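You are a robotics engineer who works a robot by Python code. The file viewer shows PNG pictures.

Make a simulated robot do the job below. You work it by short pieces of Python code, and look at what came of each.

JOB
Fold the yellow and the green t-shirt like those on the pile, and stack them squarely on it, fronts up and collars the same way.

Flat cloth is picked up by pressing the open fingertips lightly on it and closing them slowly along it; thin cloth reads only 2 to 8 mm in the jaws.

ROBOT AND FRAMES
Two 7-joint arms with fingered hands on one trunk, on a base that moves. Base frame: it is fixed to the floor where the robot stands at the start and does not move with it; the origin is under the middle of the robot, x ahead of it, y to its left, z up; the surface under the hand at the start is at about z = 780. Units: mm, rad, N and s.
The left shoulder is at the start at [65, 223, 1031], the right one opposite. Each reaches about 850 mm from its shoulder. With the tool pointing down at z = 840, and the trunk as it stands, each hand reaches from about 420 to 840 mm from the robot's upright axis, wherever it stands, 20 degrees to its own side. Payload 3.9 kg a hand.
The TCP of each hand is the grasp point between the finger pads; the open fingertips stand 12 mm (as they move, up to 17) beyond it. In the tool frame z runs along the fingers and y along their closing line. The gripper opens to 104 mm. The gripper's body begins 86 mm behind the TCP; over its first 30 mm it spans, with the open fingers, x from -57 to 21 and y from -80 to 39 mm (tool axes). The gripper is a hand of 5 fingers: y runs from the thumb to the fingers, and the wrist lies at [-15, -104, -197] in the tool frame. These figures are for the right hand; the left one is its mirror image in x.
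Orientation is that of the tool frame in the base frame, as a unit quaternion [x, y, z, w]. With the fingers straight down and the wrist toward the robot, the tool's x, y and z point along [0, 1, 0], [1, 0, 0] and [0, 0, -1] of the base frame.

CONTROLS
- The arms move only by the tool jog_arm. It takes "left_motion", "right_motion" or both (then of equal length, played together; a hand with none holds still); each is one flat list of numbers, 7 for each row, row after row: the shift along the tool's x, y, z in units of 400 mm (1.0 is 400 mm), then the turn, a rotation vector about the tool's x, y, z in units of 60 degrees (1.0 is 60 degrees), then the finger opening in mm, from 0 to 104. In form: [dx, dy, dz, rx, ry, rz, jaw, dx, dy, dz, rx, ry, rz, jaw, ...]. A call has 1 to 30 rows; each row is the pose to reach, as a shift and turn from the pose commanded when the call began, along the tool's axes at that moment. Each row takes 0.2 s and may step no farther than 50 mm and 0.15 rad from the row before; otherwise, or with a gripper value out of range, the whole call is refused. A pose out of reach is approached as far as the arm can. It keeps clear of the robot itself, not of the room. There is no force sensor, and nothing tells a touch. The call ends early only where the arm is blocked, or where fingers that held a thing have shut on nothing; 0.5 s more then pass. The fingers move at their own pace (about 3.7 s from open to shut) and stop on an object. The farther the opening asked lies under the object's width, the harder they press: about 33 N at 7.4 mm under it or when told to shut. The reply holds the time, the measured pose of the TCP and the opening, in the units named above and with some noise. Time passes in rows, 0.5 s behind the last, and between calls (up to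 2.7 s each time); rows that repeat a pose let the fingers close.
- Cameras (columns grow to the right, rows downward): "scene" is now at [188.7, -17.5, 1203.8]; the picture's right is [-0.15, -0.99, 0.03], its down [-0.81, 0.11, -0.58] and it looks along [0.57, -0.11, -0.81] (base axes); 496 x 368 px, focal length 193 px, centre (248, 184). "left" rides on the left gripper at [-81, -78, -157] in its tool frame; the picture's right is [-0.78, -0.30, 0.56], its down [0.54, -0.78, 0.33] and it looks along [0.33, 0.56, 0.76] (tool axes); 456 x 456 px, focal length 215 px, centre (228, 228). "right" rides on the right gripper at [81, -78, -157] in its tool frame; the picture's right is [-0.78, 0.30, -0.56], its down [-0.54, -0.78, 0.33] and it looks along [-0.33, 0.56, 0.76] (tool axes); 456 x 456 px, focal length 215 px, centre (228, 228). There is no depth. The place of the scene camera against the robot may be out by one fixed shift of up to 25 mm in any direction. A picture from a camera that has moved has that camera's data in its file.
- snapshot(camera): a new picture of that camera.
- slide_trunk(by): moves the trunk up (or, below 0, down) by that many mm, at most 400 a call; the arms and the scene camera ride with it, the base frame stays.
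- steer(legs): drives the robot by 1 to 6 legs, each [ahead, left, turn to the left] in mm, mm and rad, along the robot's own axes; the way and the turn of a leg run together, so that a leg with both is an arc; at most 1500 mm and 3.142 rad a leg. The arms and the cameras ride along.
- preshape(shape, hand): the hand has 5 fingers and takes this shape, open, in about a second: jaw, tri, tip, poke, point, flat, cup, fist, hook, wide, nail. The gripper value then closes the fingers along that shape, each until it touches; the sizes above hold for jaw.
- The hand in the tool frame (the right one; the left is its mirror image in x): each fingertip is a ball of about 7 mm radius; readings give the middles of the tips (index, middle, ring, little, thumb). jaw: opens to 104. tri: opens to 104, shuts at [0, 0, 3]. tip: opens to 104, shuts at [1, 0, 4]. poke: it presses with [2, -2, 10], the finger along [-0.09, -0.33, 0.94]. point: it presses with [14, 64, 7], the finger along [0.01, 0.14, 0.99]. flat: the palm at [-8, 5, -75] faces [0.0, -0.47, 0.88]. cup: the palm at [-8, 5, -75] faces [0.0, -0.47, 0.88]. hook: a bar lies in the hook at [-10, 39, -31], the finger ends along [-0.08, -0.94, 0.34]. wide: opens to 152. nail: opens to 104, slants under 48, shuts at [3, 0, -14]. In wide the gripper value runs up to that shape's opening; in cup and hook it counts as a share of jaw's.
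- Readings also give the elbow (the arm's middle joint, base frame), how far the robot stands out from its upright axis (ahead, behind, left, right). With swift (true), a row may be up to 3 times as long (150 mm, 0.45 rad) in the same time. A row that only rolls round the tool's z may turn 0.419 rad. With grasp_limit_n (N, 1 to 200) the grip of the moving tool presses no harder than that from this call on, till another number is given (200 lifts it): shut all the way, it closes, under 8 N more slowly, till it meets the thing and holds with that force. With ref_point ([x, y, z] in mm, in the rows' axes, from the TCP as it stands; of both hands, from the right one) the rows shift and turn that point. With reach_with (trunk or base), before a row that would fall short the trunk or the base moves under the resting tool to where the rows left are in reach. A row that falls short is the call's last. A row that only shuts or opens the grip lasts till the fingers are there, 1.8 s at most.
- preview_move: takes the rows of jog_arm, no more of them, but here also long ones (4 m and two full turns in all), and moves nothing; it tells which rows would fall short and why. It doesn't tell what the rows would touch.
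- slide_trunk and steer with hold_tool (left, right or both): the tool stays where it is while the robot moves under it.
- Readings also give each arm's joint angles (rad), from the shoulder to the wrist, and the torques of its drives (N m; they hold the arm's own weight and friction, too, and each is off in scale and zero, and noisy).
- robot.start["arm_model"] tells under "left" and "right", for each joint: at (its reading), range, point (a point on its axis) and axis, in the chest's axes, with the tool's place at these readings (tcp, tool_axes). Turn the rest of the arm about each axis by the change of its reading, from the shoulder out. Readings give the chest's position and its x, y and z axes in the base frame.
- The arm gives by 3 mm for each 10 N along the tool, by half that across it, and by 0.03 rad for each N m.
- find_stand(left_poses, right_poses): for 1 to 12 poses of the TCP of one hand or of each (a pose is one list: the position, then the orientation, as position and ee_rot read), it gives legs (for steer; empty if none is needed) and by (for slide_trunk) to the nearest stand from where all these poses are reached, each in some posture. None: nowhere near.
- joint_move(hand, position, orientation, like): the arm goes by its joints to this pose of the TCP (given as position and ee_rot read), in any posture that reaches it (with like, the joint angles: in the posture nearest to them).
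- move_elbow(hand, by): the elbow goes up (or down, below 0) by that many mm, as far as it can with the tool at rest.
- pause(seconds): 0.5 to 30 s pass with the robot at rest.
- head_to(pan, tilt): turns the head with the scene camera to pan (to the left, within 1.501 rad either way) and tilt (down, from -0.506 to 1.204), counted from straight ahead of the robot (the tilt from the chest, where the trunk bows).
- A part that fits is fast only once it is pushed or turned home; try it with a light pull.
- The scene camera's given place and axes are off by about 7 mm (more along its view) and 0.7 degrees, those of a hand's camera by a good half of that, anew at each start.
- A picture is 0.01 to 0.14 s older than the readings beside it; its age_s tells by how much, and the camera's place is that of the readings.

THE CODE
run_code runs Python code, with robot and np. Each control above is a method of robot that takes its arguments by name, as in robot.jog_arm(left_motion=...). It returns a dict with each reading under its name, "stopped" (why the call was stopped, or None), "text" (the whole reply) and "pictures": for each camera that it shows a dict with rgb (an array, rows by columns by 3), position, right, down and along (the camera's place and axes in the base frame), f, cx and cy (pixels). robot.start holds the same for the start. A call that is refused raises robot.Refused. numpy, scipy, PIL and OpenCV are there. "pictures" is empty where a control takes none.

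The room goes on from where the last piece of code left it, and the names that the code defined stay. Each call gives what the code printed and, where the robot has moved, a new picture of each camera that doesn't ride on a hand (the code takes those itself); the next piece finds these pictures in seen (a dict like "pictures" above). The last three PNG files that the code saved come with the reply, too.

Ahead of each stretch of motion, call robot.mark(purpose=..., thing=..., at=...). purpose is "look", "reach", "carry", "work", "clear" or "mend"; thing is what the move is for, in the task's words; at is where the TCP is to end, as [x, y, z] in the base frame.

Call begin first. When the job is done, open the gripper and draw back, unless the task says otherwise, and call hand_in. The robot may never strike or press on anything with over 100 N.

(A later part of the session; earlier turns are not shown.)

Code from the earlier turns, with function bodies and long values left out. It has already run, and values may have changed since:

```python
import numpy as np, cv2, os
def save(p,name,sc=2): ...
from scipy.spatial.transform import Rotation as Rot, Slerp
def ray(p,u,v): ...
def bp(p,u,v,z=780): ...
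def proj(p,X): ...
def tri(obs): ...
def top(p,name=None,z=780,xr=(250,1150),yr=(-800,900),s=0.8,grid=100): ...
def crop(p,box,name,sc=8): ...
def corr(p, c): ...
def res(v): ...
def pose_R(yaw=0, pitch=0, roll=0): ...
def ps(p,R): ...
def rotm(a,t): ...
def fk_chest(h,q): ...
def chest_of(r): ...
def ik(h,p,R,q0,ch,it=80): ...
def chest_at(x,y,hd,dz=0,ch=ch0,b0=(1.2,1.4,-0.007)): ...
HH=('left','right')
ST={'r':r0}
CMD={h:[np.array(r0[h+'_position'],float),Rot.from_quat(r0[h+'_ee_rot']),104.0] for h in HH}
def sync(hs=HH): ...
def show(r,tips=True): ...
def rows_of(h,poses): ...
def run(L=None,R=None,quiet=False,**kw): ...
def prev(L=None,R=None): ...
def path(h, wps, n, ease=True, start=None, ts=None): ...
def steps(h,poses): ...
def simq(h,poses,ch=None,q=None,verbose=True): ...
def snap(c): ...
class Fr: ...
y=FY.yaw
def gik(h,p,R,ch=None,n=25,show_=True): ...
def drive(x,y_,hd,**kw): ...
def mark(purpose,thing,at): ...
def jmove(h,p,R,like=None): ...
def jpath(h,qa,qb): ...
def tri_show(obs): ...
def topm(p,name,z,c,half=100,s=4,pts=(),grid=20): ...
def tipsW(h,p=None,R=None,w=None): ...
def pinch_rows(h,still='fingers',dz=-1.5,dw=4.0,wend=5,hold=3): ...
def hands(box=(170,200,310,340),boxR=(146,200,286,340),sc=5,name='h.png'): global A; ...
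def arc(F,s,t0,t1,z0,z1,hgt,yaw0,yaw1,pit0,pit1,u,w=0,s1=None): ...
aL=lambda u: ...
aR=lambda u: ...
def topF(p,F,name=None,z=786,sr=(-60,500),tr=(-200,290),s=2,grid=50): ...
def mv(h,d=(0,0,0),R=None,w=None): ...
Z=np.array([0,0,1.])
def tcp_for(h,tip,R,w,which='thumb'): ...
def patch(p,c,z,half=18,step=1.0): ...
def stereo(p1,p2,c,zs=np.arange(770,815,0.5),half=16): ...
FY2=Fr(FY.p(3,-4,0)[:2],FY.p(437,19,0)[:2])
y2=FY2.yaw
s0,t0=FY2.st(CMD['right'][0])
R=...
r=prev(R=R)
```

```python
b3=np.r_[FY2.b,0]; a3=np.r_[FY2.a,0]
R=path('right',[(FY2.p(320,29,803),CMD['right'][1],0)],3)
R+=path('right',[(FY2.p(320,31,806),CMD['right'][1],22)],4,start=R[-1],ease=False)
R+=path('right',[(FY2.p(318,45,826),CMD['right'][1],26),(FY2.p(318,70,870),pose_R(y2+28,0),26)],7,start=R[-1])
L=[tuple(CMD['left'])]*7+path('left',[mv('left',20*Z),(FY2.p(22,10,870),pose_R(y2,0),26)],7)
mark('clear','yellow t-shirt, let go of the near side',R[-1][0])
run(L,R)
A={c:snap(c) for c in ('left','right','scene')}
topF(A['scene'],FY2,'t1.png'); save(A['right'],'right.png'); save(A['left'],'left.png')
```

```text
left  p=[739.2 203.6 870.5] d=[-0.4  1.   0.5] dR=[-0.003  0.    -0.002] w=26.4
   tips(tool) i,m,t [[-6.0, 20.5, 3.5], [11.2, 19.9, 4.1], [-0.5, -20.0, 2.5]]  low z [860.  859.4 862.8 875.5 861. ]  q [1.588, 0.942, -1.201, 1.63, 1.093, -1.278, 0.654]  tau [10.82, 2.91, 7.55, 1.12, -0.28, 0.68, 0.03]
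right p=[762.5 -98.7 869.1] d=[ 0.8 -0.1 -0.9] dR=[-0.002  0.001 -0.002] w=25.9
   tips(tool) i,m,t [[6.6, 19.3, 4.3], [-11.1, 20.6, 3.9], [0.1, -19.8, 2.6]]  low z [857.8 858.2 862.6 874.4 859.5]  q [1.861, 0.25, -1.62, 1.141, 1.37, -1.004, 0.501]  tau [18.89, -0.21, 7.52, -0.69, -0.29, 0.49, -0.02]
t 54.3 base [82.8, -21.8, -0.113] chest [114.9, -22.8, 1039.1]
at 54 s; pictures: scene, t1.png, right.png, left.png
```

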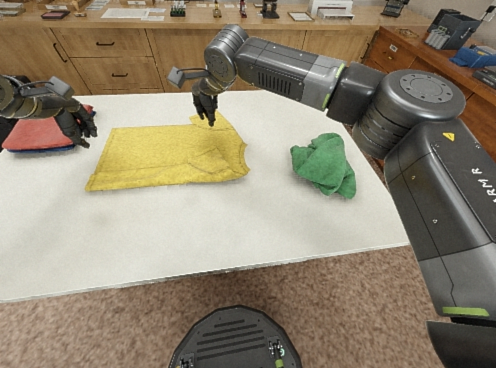

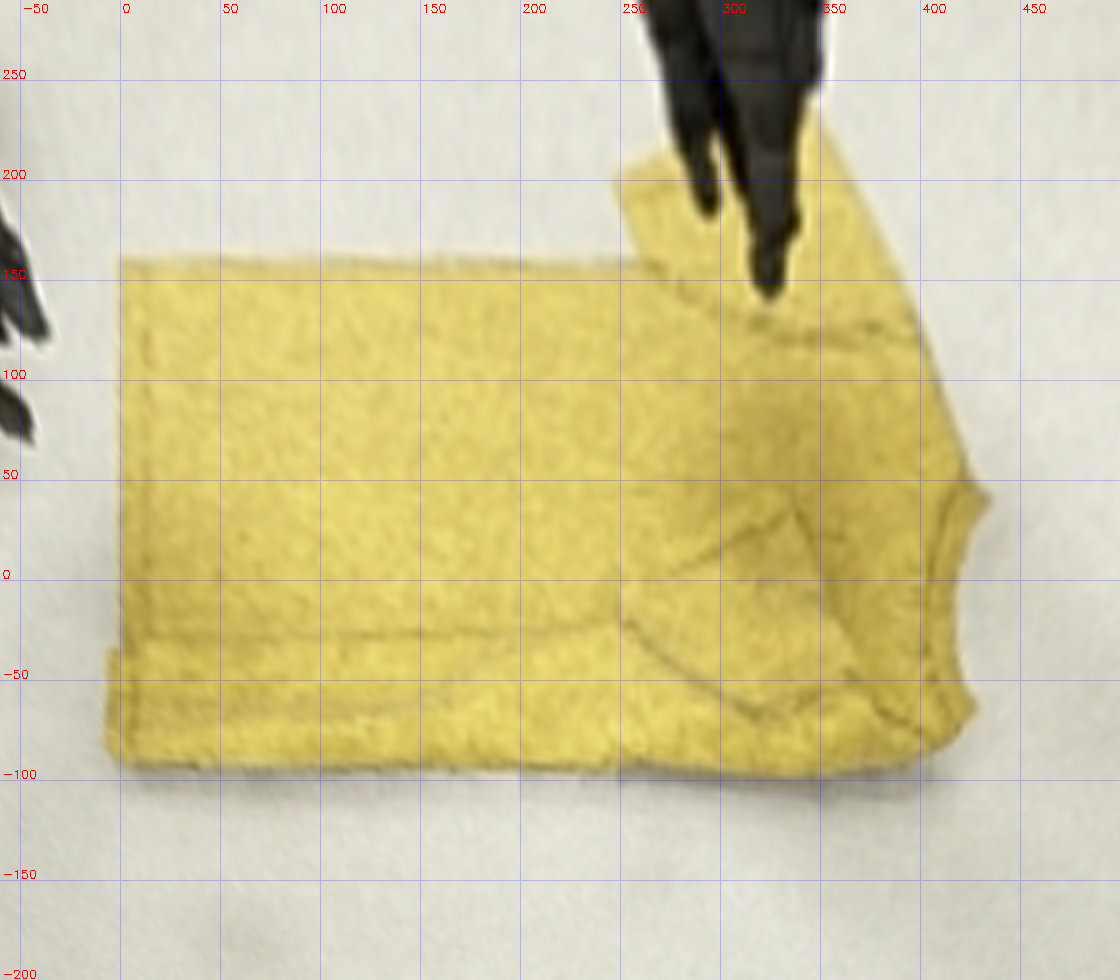

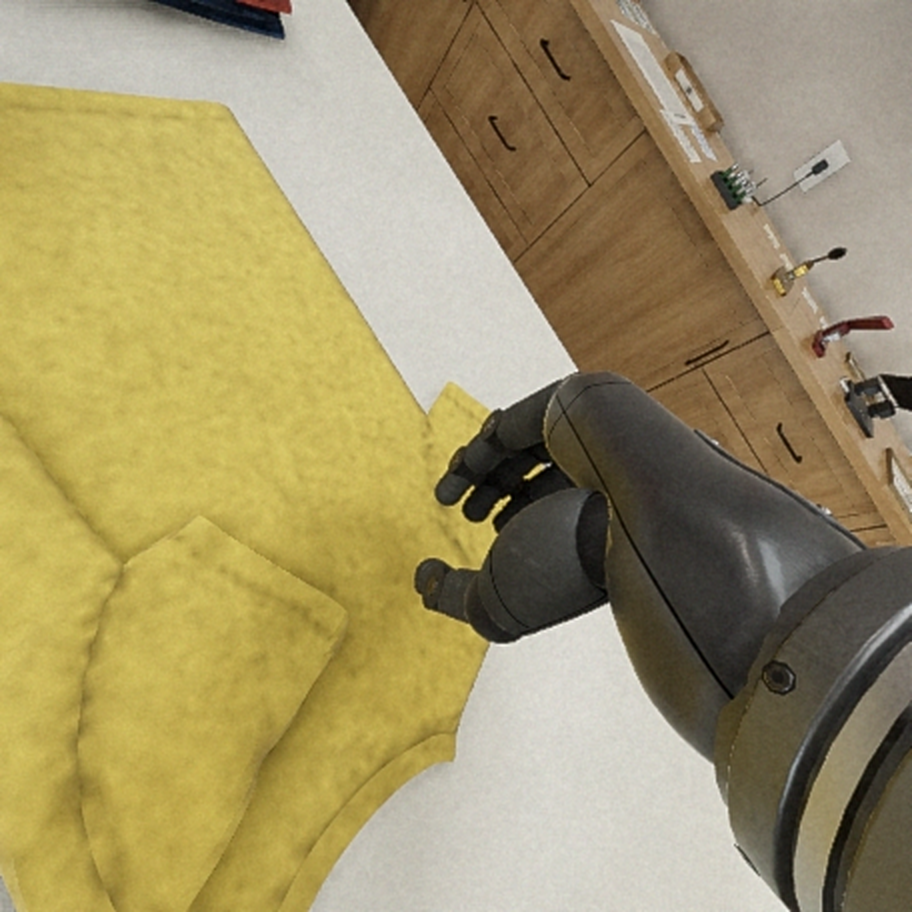

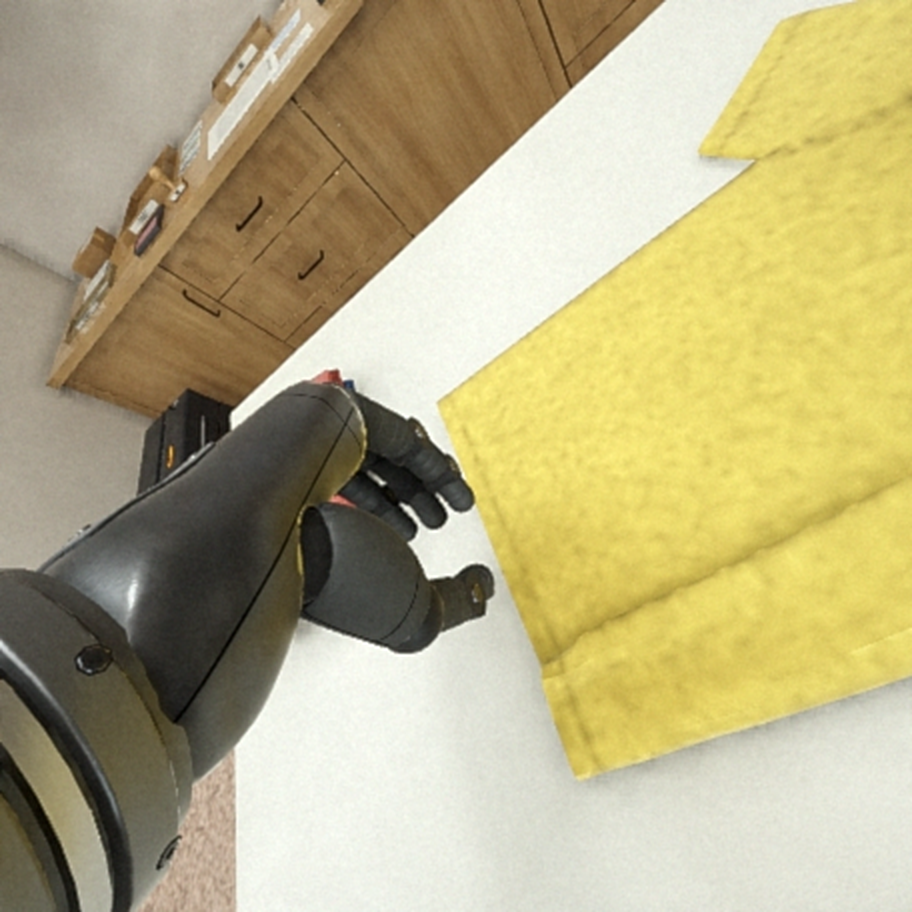

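```python
ch=chest_at(160,-28,-0.04)
for h,PP in (('left',[(FY2.p(20,150,793),pose_R(y2)),(FY2.p(20,45,805),pose_R(y2,28))]),('right',[(FY2.p(308,226,793),pose_R(y2+28)),(FY2.p(308,-45,810),pose_R(y2+5,25))])):
    for p,R in PP:
        q,e,er,m,el=ik(h,p,R,ST['r'][h+'_joint angles'],ch); print(h,np.round(p),round(e,1),round(m,2),np.round(q,2))
mark('reach','yellow t-shirt, far hem corner and sleeve',FY2.p(308,226,800))
drive(160,-28,-0.04)
for h in HH: print(FY2.st(CMD[h][0]))
A={c:snap(c) for c in ('left','right','scene')}
topF(A['scene'],FY2,'t1.png',z=784); topF(A['right'],FY2,'t2.png',z=784); topF(A['left'],FY2,'t3.png',z=784)
```

```text
left [879. 187. 793.] 0.0 0.91 [ 1.48  0.6  -1.18  1.17  0.99 -1.1   0.46]
left [775. 200. 805.] 0.0 0.53 [ 1.07  1.04 -1.04  1.98  0.29 -0.88  1.09]
right [ 918. -108.  793.] 0.0 0.46 [ 1.6   0.06 -1.2   0.54  1.14 -0.97  0.07]
right [649. -74. 810.] 0.0 0.22 [ 1.37  0.43 -1.51  2.21  0.12 -1.79  1.54]
left  p=[796.5 244.6 871.1] d=[0. 0. 0.] dR=[0. 0. 0.] w=26.6
right p=[842.2 -55.4 870.6] d=[0. 0. 0.] dR=[0. 0. 0.] w=25.9
t 56.1 base [161.7, -25.2, -0.042] chest [191.4, -27.2, 1039.1]
[-26.9  61.1]
[264.9 144.4]
at 56 s; pictures: scene, t1.png, t2.png, t3.png
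```

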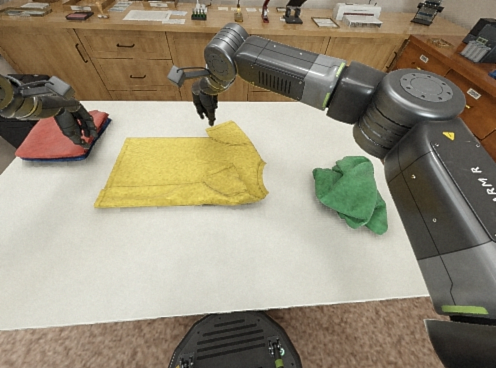

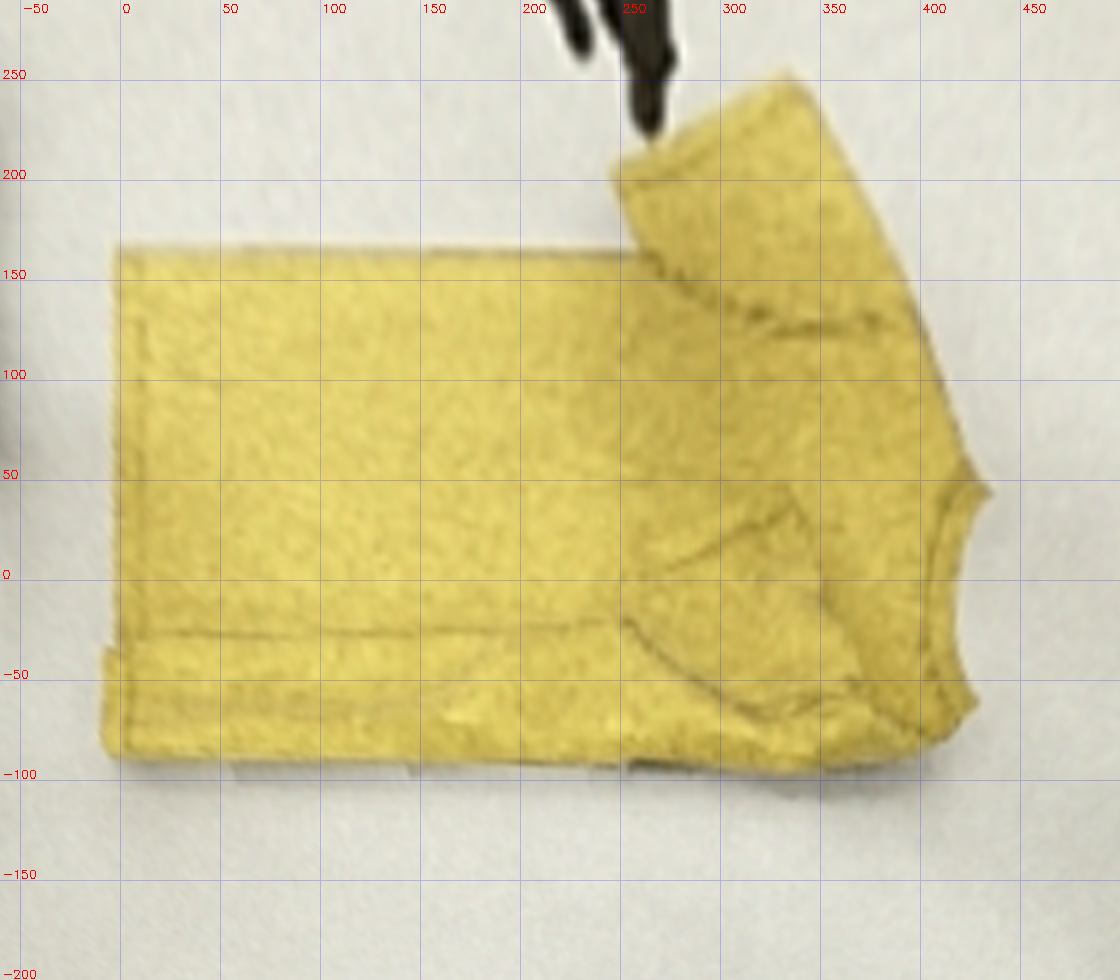

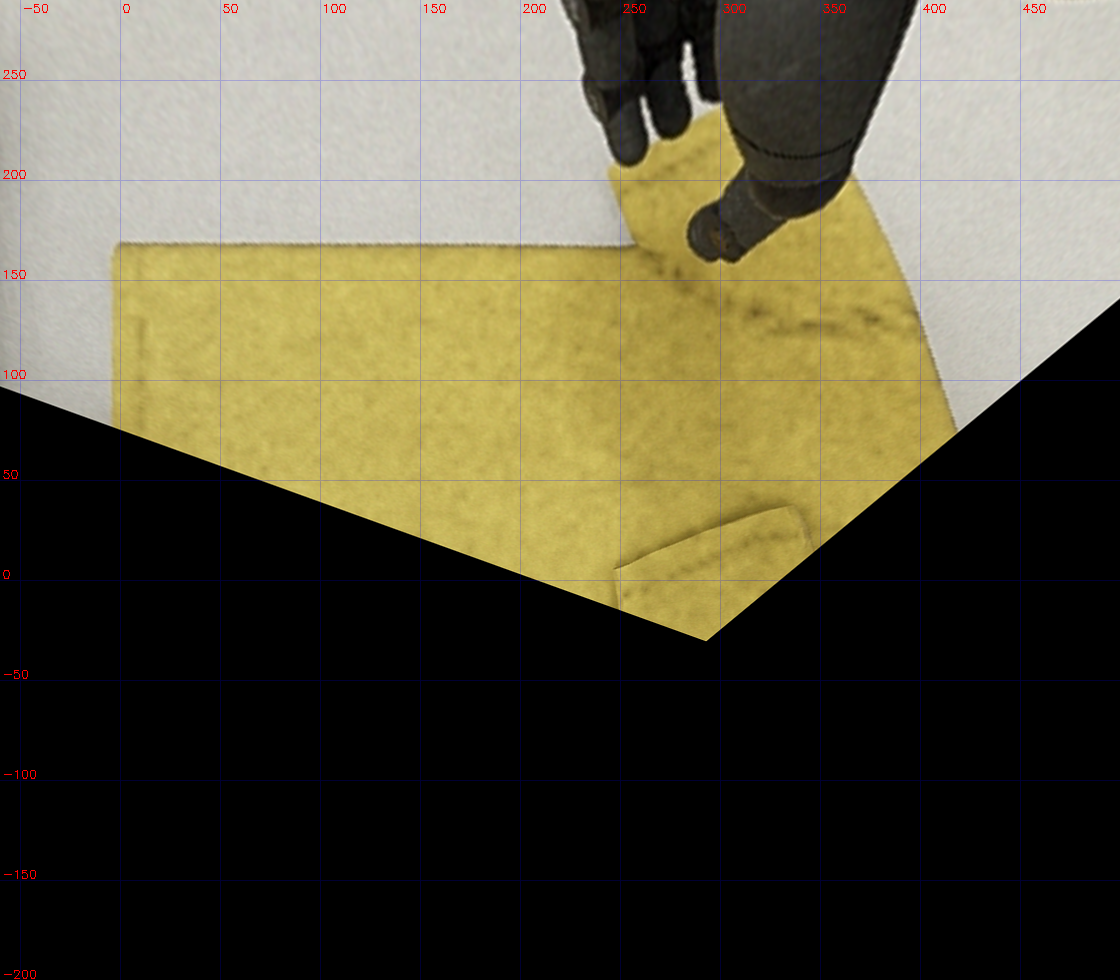

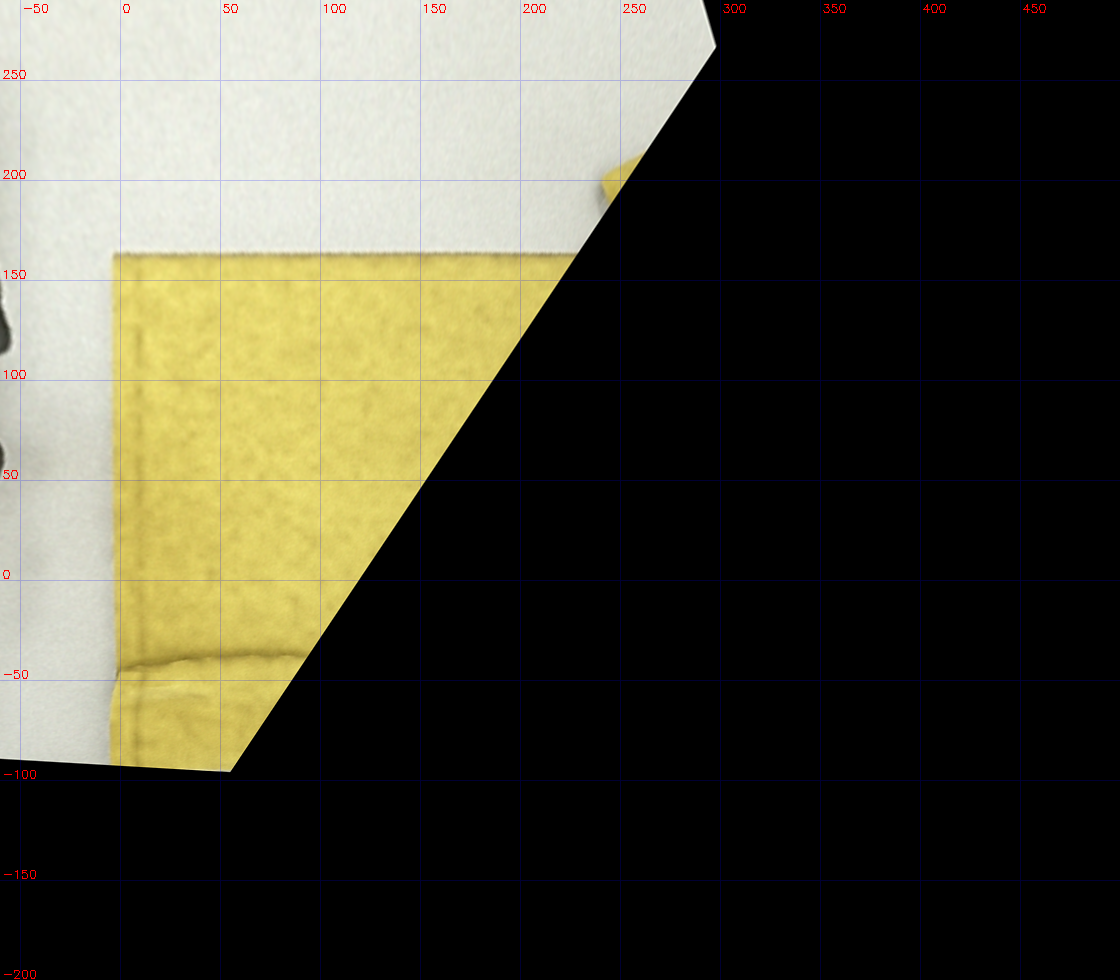

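```python
n=np.array([-0.486,0.874]); E=np.array([310,241.]); c=E-13*n
gR=FY2.p(c[0],c[1],792.8); gL=FY2.p(18,150,792.8)
RL=pose_R(y2,0); RR=pose_R(y2+29,0)
L=path('left',[(gL+25*Z-3*b3,RL,28),(gL,RL,28)],10); R=path('right',[(gR+25*Z-3*b3,RR,28),(gR,RR,28)],10)
r=prev(L,R)
if 'short' not in r['text']:
    run(L,R); hands()
```

```text
every row is in reach
left fingertips at the last pose, as now bent (base frame): [[899.0, 180.0, 788.0], [901.0, 197.0, 788.0], [903.0, 213.0, 792.0], [908.0, 229.0, 805.0], [859.0, 192.0, 789.0]]
right fingertips at the last pose, as now bent (base frame): [[936.0, -104.0, 789.0], [943.0, -120.0, 789.0], [949.0, -135.0, 793.0], [957.0, -148.0, 805.0], [902.0, -124.0, 790.0]]
left  p=[879.2 188.7 793.1] d=[ 0.2 -0.1  0.3] dR=[-0.003  0.    -0.001] w=28.3
   tips(tool) i,m,t [[-6.6, 20.9, 4.1], [11.4, 21.2, 3.3], [0.9, -21.0, 3.5]]  low z [782.  782.8 786.  798.1 782.6]  q [1.518, 0.644, -1.255, 1.216, 1.031, -1.075, 0.508]  tau [12.98, 2.02, 6.12, 0.81, -0.01, 0.36, -0.03]
right p=[ 921.3 -117.3  793.3] d=[ 1.  -0.2  0.5] dR=[-0.001 -0.002  0.   ] w=28.3
   tips(tool) i,m,t [[6.2, 20.7, 4.1], [-10.6, 21.2, 4.2], [0.0, -22.3, 2.5]]  low z [782.2 782.1 785.7 798.7 783.8]  q [1.686, 0.108, -1.524, 0.586, 1.447, -0.881, 0.077]  tau [19.81, -0.78, 4.54, 0.29, -0.01, 0.5, -0.06]
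t 58.6 base [161.6, -25.2, -0.042] chest [191.8, -27.5, 1039.3]
at 59 s; pictures: scene, h.png
```

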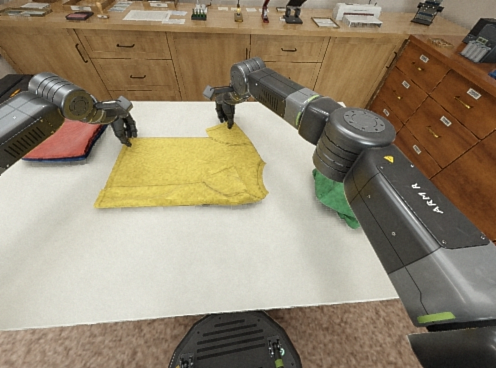

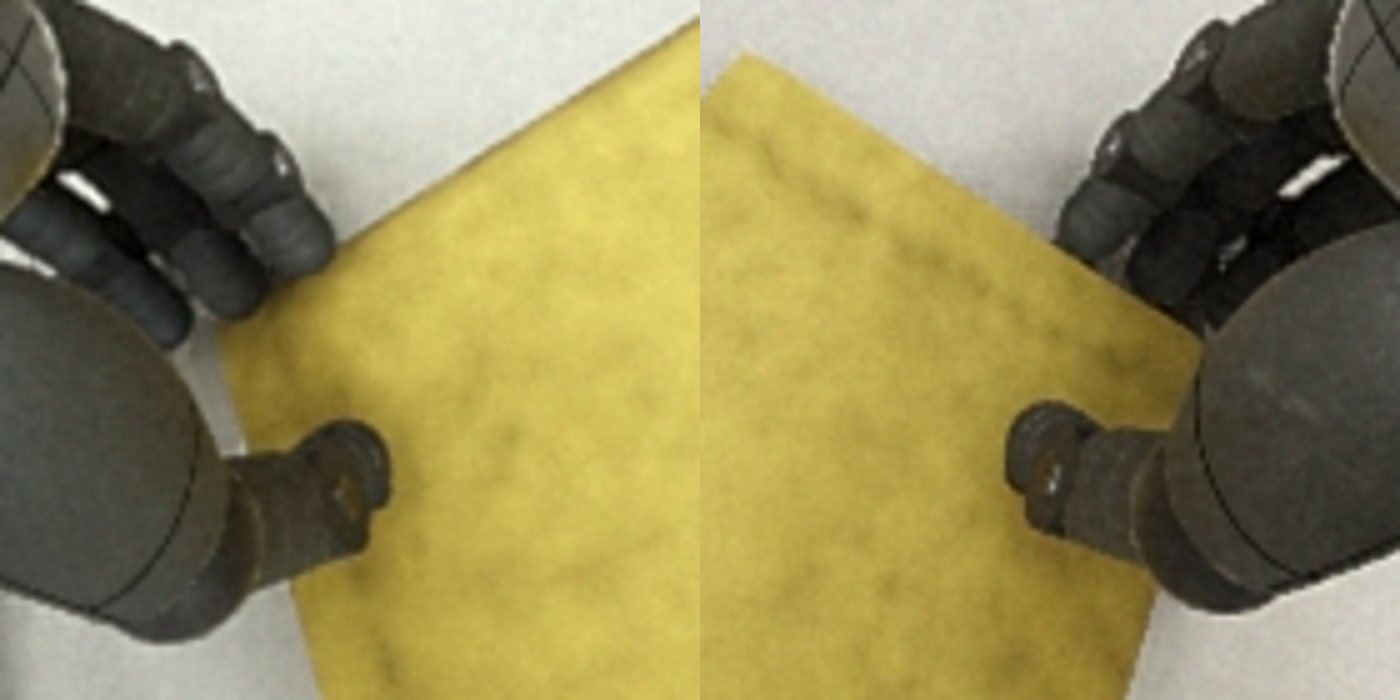

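```python
run(pinch_rows('left','thumb',dz=-1.5,wend=4),pinch_rows('right','thumb',dz=-1.5,wend=4),grasp_limit_n=8); hands()
```

```text
left  p=[868.2 189.9 791.5] d=[ 1.1 -0.5  0.2] dR=[-0.003  0.    -0.001] w=12.0
   tips(tool) i,m,t [[-6.4, 9.3, 3.2], [10.9, 10.6, 3.7], [-0.7, -5.9, 0.5]]  low z [781.3 780.8 784.6 797.  784. ]  q [1.504, 0.675, -1.253, 1.281, 1.018, -1.084, 0.541]  tau [12.95, 0.91, 5.53, 0.79, 0.01, 0.39, 0.02]
right p=[ 910.  -121.2  791.2] d=[ 0.8  0.4 -0.1] dR=[-0.001 -0.002  0.   ] w=11.9
   tips(tool) i,m,t [[6.0, 9.8, 2.7], [-11.6, 11.5, 2.3], [0.8, -6.2, -0.2]]  low z [781.5 781.9 784.  795.7 784.4]  q [1.7, 0.18, -1.587, 0.73, 1.443, -0.864, 0.173]  tau [19.43, -0.3, 5.06, 0.17, -0.17, 0.48, 0.03]
t 61.3 base [161.6, -25.2, -0.042] chest [191.8, -27.6, 1039.4]
at 61 s; pictures: scene, h.png
```

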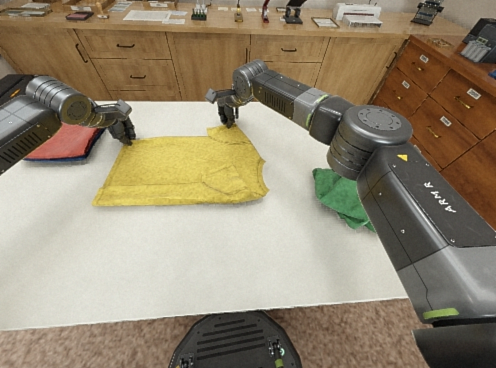

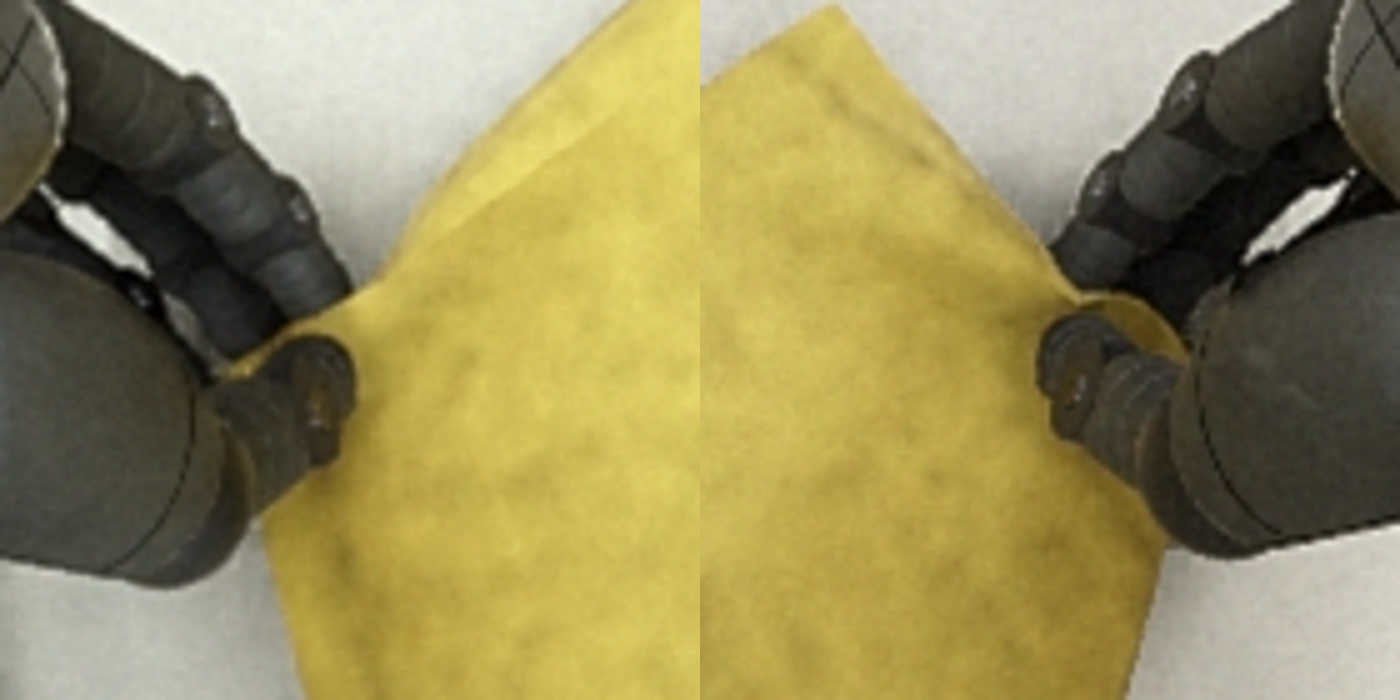

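```python
sl,tl=FY2.st(CMD['left'][0]); sr,tr=FY2.st(CMD['right'][0]); print(sl,tl,sr,tr)
aL=lambda u: arc(FY2,sl,tl,68,793,806,26,y2,y2,0,28,u)
aR=lambda u: arc(FY2,sr,tr,-8,793,815,80,y2+29,y2+5,0,26,u,s1=sr+2)
us=np.linspace(0,1,21)[1:]
r=prev([aL(u) for u in us],[aR(u) for u in us])
if 'short' not in r['text']:
    mark('work','yellow t-shirt, fold the far side in',aR(1)[0])
    run([aL(u) for u in us[:6]],[aR(u) for u in us[:6]]); hands(); save(A['right'],'right.png')
```

```text
18.0 138.0 322.1 219.1
every row is in reach
left fingertips at the last pose, as now bent (base frame): [[807.0, 192.0, 807.0], [811.0, 209.0, 808.0], [809.0, 225.0, 809.0], [806.0, 241.0, 820.0], [793.0, 199.0, 803.0]]
right fingertips at the last pose, as now bent (base frame): [[694.0, -89.0, 817.0], [694.0, -106.0, 817.0], [690.0, -122.0, 819.0], [685.0, -138.0, 830.0], [678.0, -93.0, 812.0]]
left  p=[853.4 191.6 816.2] d=[ 0.6 -0.6 -0.5] dR=[-0.     0.003 -0.001] w=11.3
   tips(tool) i,m,t [[-4.8, 8.5, 3.5], [10.9, 10.6, 3.7], [-1.3, -5.1, 0.7]]  low z [807.  807.  810.  822.9 807.8]  q [1.47, 0.791, -1.227, 1.506, 0.885, -1.033, 0.686]  tau [12.55, 2.89, 7.18, 0.9, -0.31, 0.66, -0.09]
right p=[ 862.7 -115.9  862.6] d=[0.1 0.1 0.3] dR=[0.001 0.003 0.004] w=11.3
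   tips(tool) i,m,t [[6.0, 9.8, 2.7], [-11.6, 11.5, 2.3], [0.8, -6.2, -0.2]]  low z [854.2 854.8 856.  868.2 855. ]  q [1.845, 0.408, -1.665, 1.295, 1.145, -0.909, 0.773]  tau [18.97, 0.47, 7.75, -0.36, -0.51, 0.42, 0.01]
t 63.7 base [161.6, -25.2, -0.042] chest [191.7, -27.6, 1039.8]
at 64 s; pictures: scene, h.png, right.png
```

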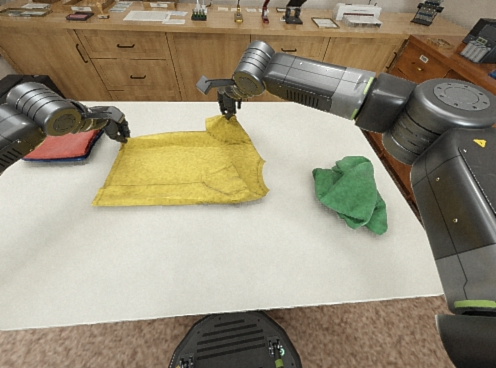

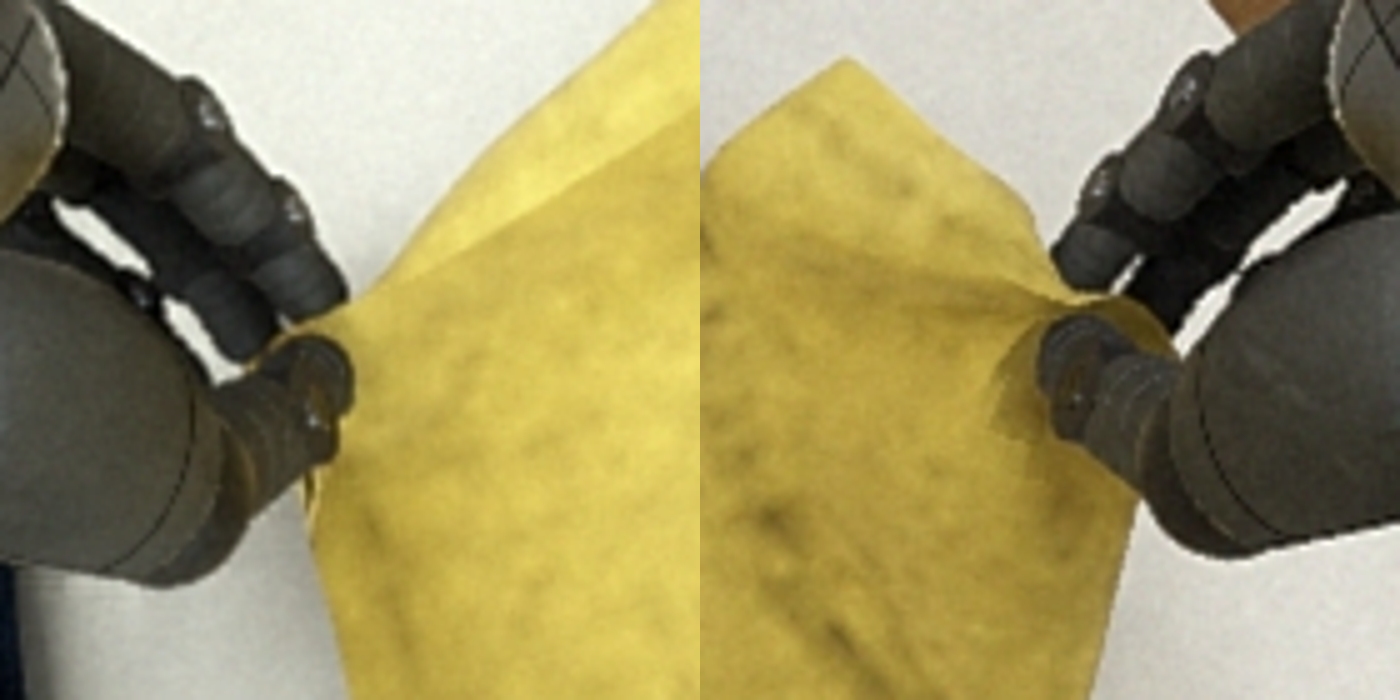

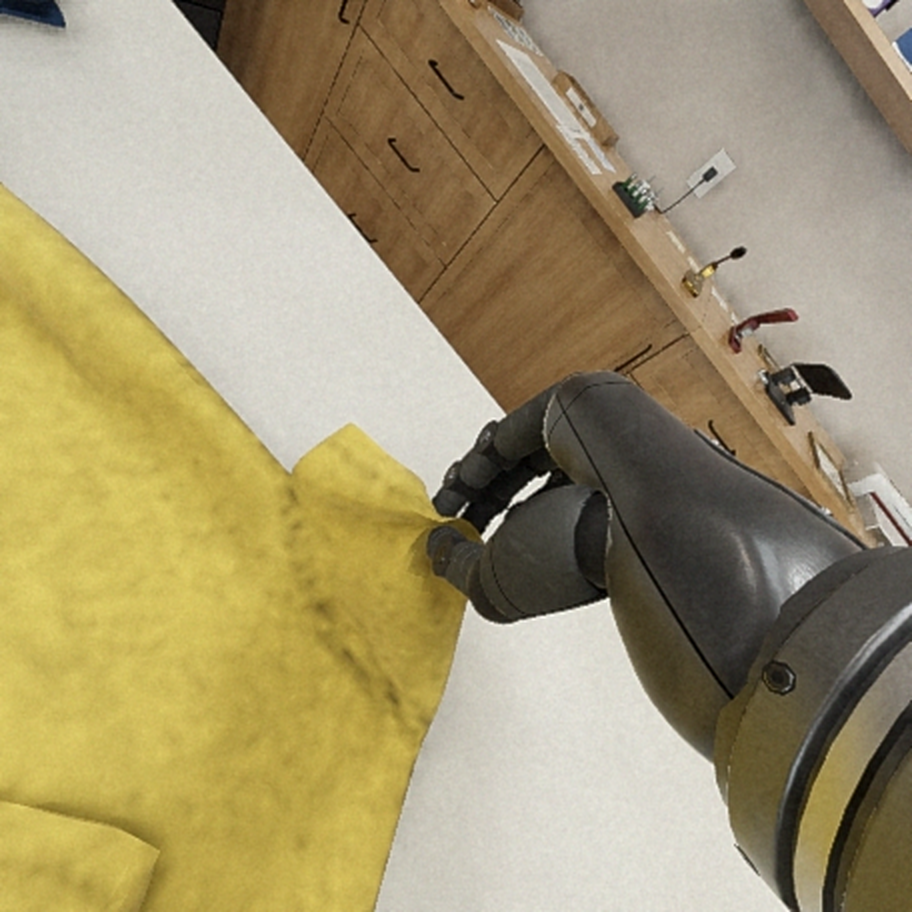

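```python
run([aL(u) for u in us[6:]],[aR(u) for u in us[6:]])
A={c:snap(c) for c in ('left','right','scene')}
topF(A['scene'],FY2,'t1.png',tr=(-150,200)); topF(A['right'],FY2,'t2.png',tr=(-150,200),z=788); topF(A['left'],FY2,'t3.png',tr=(-150,200),z=788)
```

```text
left  p=[798.  199.3 805.4] d=[ 0.4  0.1 -0.6] dR=[-0.004  0.004 -0.001] w=11.3
   tips(tool) i,m,t [[-4.8, 8.5, 3.5], [10.9, 10.6, 3.7], [0.3, -4.8, 0.7]]  low z [799.3 800.  801.5 813.4 795.5]  q [1.194, 1.03, -1.171, 1.927, 0.304, -0.846, 1.143]  tau [9.66, 4.9, 7.9, 1.76, -0.49, 0.47, -0.06]
right p=[683.2 -94.2 815.9] d=[-0.4  0.6  0.9] dR=[ 0.003  0.    -0.   ] w=11.2
   tips(tool) i,m,t [[6.0, 9.8, 2.7], [-11.6, 11.5, 2.3], [0.5, -5.6, 0.3]]  low z [810.8 811.8 811.4 823.6 806.2]  q [1.733, 0.48, -1.838, 2.176, 0.302, -1.602, 1.833]  tau [13.7, 0.5, 7.23, 0.56, -1.04, -0.32, -0.04]
t 67.0 base [161.6, -25.2, -0.042] chest [191.2, -27.3, 1038.1]
at 67 s; pictures: scene, t1.png, t2.png, t3.png
```

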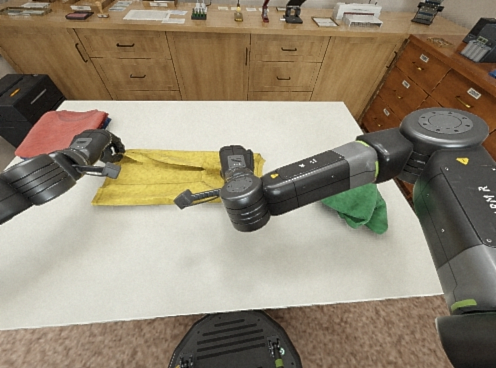

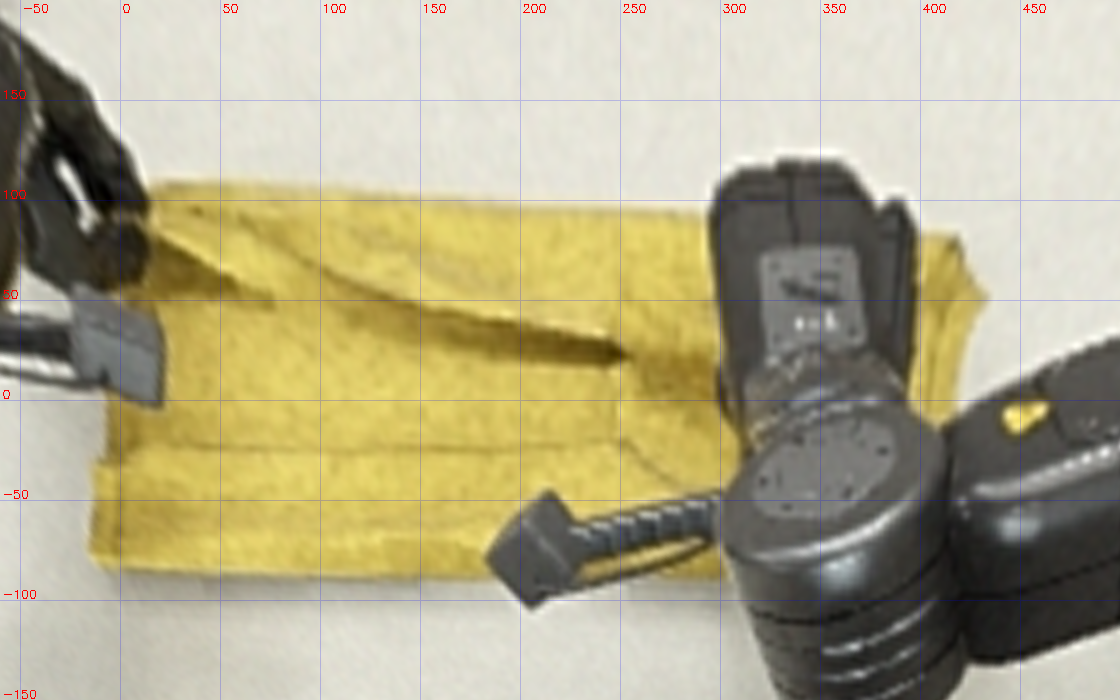

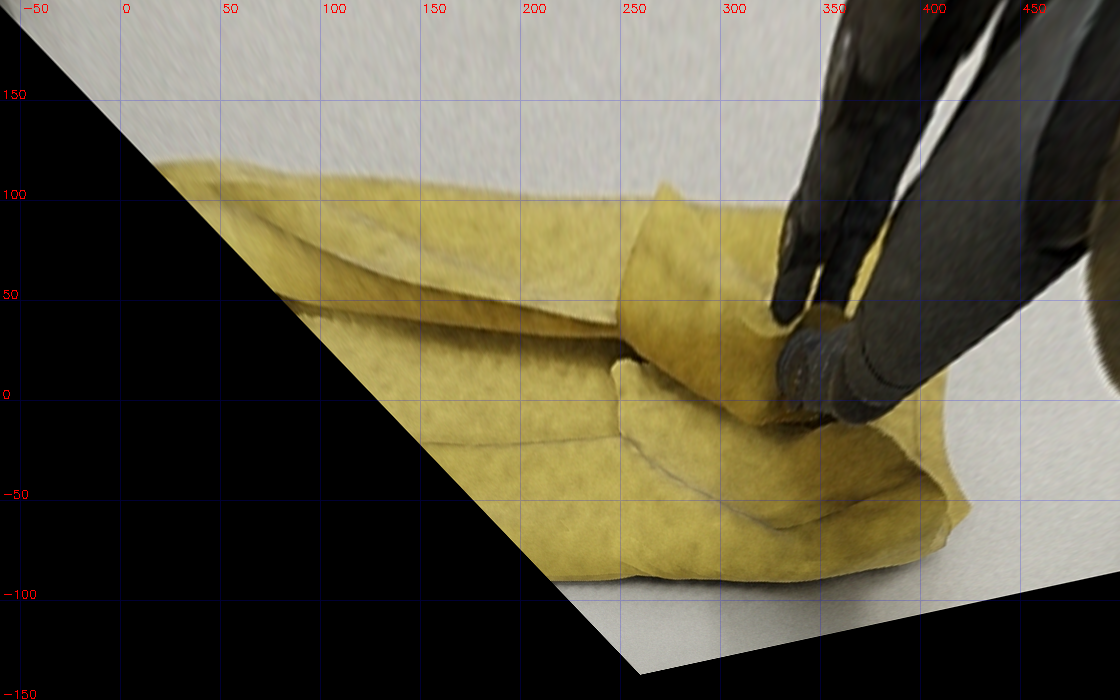

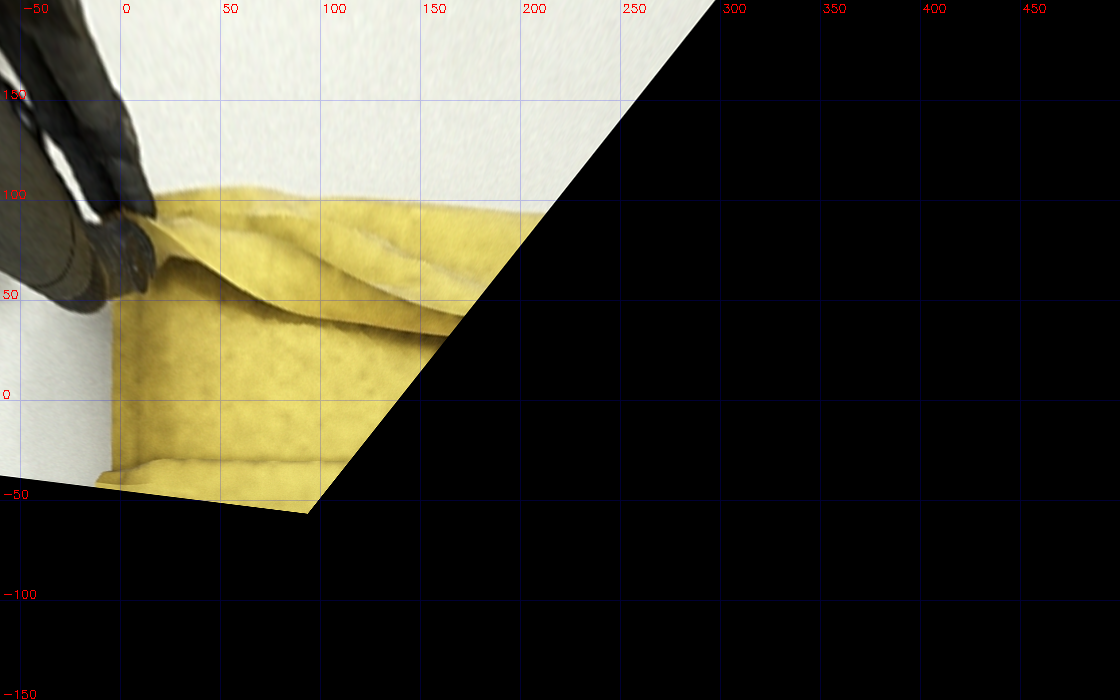

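```python
def release_rows(h,keep,R1,w1,n=5,dz=0):
    p,R,w=CMD[h]; w0=6
    off=(lambda w:np.array([0,w/2+7,4])) if keep=='fingers' else (lambda w:np.array([0,-w/2-8,2.5]))
    tip=p+R.apply(off(w0)); out=[]
    for i in range(1,n+1):
        u=i/n; Ri=R*Rot.from_rotvec((R.inv()*R1).as_rotvec()*u); wi=w0+(w1-w0)*u
        out.append((tip+dz*u*Z-Ri.apply(off(wi)),Ri,wi))
    return out
run(path('left',[mv('left',-15*b3)],3),path('right',[mv('right',4*a3-4*Z)],3),quiet=True)
L=release_rows('left','fingers',pose_R(y2,8),32); R=release_rows('right','fingers',pose_R(y2+8,8),32)
L+=path('left',[(L[-1][0]-22*b3+2*Z,L[-1][1],32),(L[-1][0]-35*b3+25*Z,L[-1][1],32),(L[-1][0]-35*b3+80*Z,pose_R(y2,5),32)],10,start=L[-1])
R+=path('right',[(R[-1][0]-25*b3+2*Z,R[-1][1],32),(R[-1][0]-38*b3+25*Z,R[-1][1],32),(R[-1][0]-20*b3+60*a3+85*Z,pose_R(y2+15,5),32)],10,start=R[-1])
print(steps('left',L),steps('right',R))
r=prev(L,R)
if 'short' not in r['text']:
    mark('clear','yellow t-shirt, let go of the far side',R[-1][0])
    run(L,R)
    A={c:snap(c) for c in ('left','right','scene')}
    topF(A['scene'],FY2,'t1.png',tr=(-150,200)); save(A['right'],'right.png'); save(A['left'],'left.png')
```

```text
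(np.float64(13.378137649503454), 0.06981317007977327) (np.float64(17.717288912983737), 0.06369144814958336)
every row is in reach
left fingertips at the last pose, as now bent (base frame): [[745.0, 201.0, 885.0], [749.0, 217.0, 885.0], [746.0, 233.0, 888.0], [749.0, 248.0, 900.0], [731.0, 208.0, 887.0]]
right fingertips at the last pose, as now bent (base frame): [[652.0, -149.0, 895.0], [655.0, -165.0, 896.0], [653.0, -182.0, 898.0], [657.0, -198.0, 910.0], [638.0, -157.0, 897.0]]
left  p=[735.4 207.2 887.5] d=[-0.1  0.1 -0.4] dR=[ 0.002  0.004 -0.004] w=32.4
   tips(tool) i,m,t [[-6.6, 22.9, 4.0], [10.3, 22.3, 4.3], [-0.2, -24.1, 3.3]]  low z [878.4 878.1 882.5 894.8 875.2]  q [1.552, 1.047, -1.162, 1.96, 1.037, -1.3, 0.806]  tau [10.58, 1.84, 7.5, 0.27, -0.23, 0.47, 0.08]
right p=[ 642.1 -156.5  898. ] d=[-1.   0.   0.5] dR=[ 0.001  0.001 -0.   ] w=30.2
   tips(tool) i,m,t [[5.6, 23.6, 4.3], [-11.0, 23.3, 5.0], [-0.2, -23.9, 2.2]]  low z [888.8 888.  892.9 904.4 886.7]  q [1.946, 0.796, -1.578, 2.227, 1.04, -1.379, 1.323]  tau [12.58, -0.38, 7.21, -0.84, -0.89, 0.17, 0.0]
t 71.7 base [161.6, -25.2, -0.042] chest [190.1, -27.9, 1039.7]
at 72 s; pictures: scene, t1.png, right.png, left.png
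```

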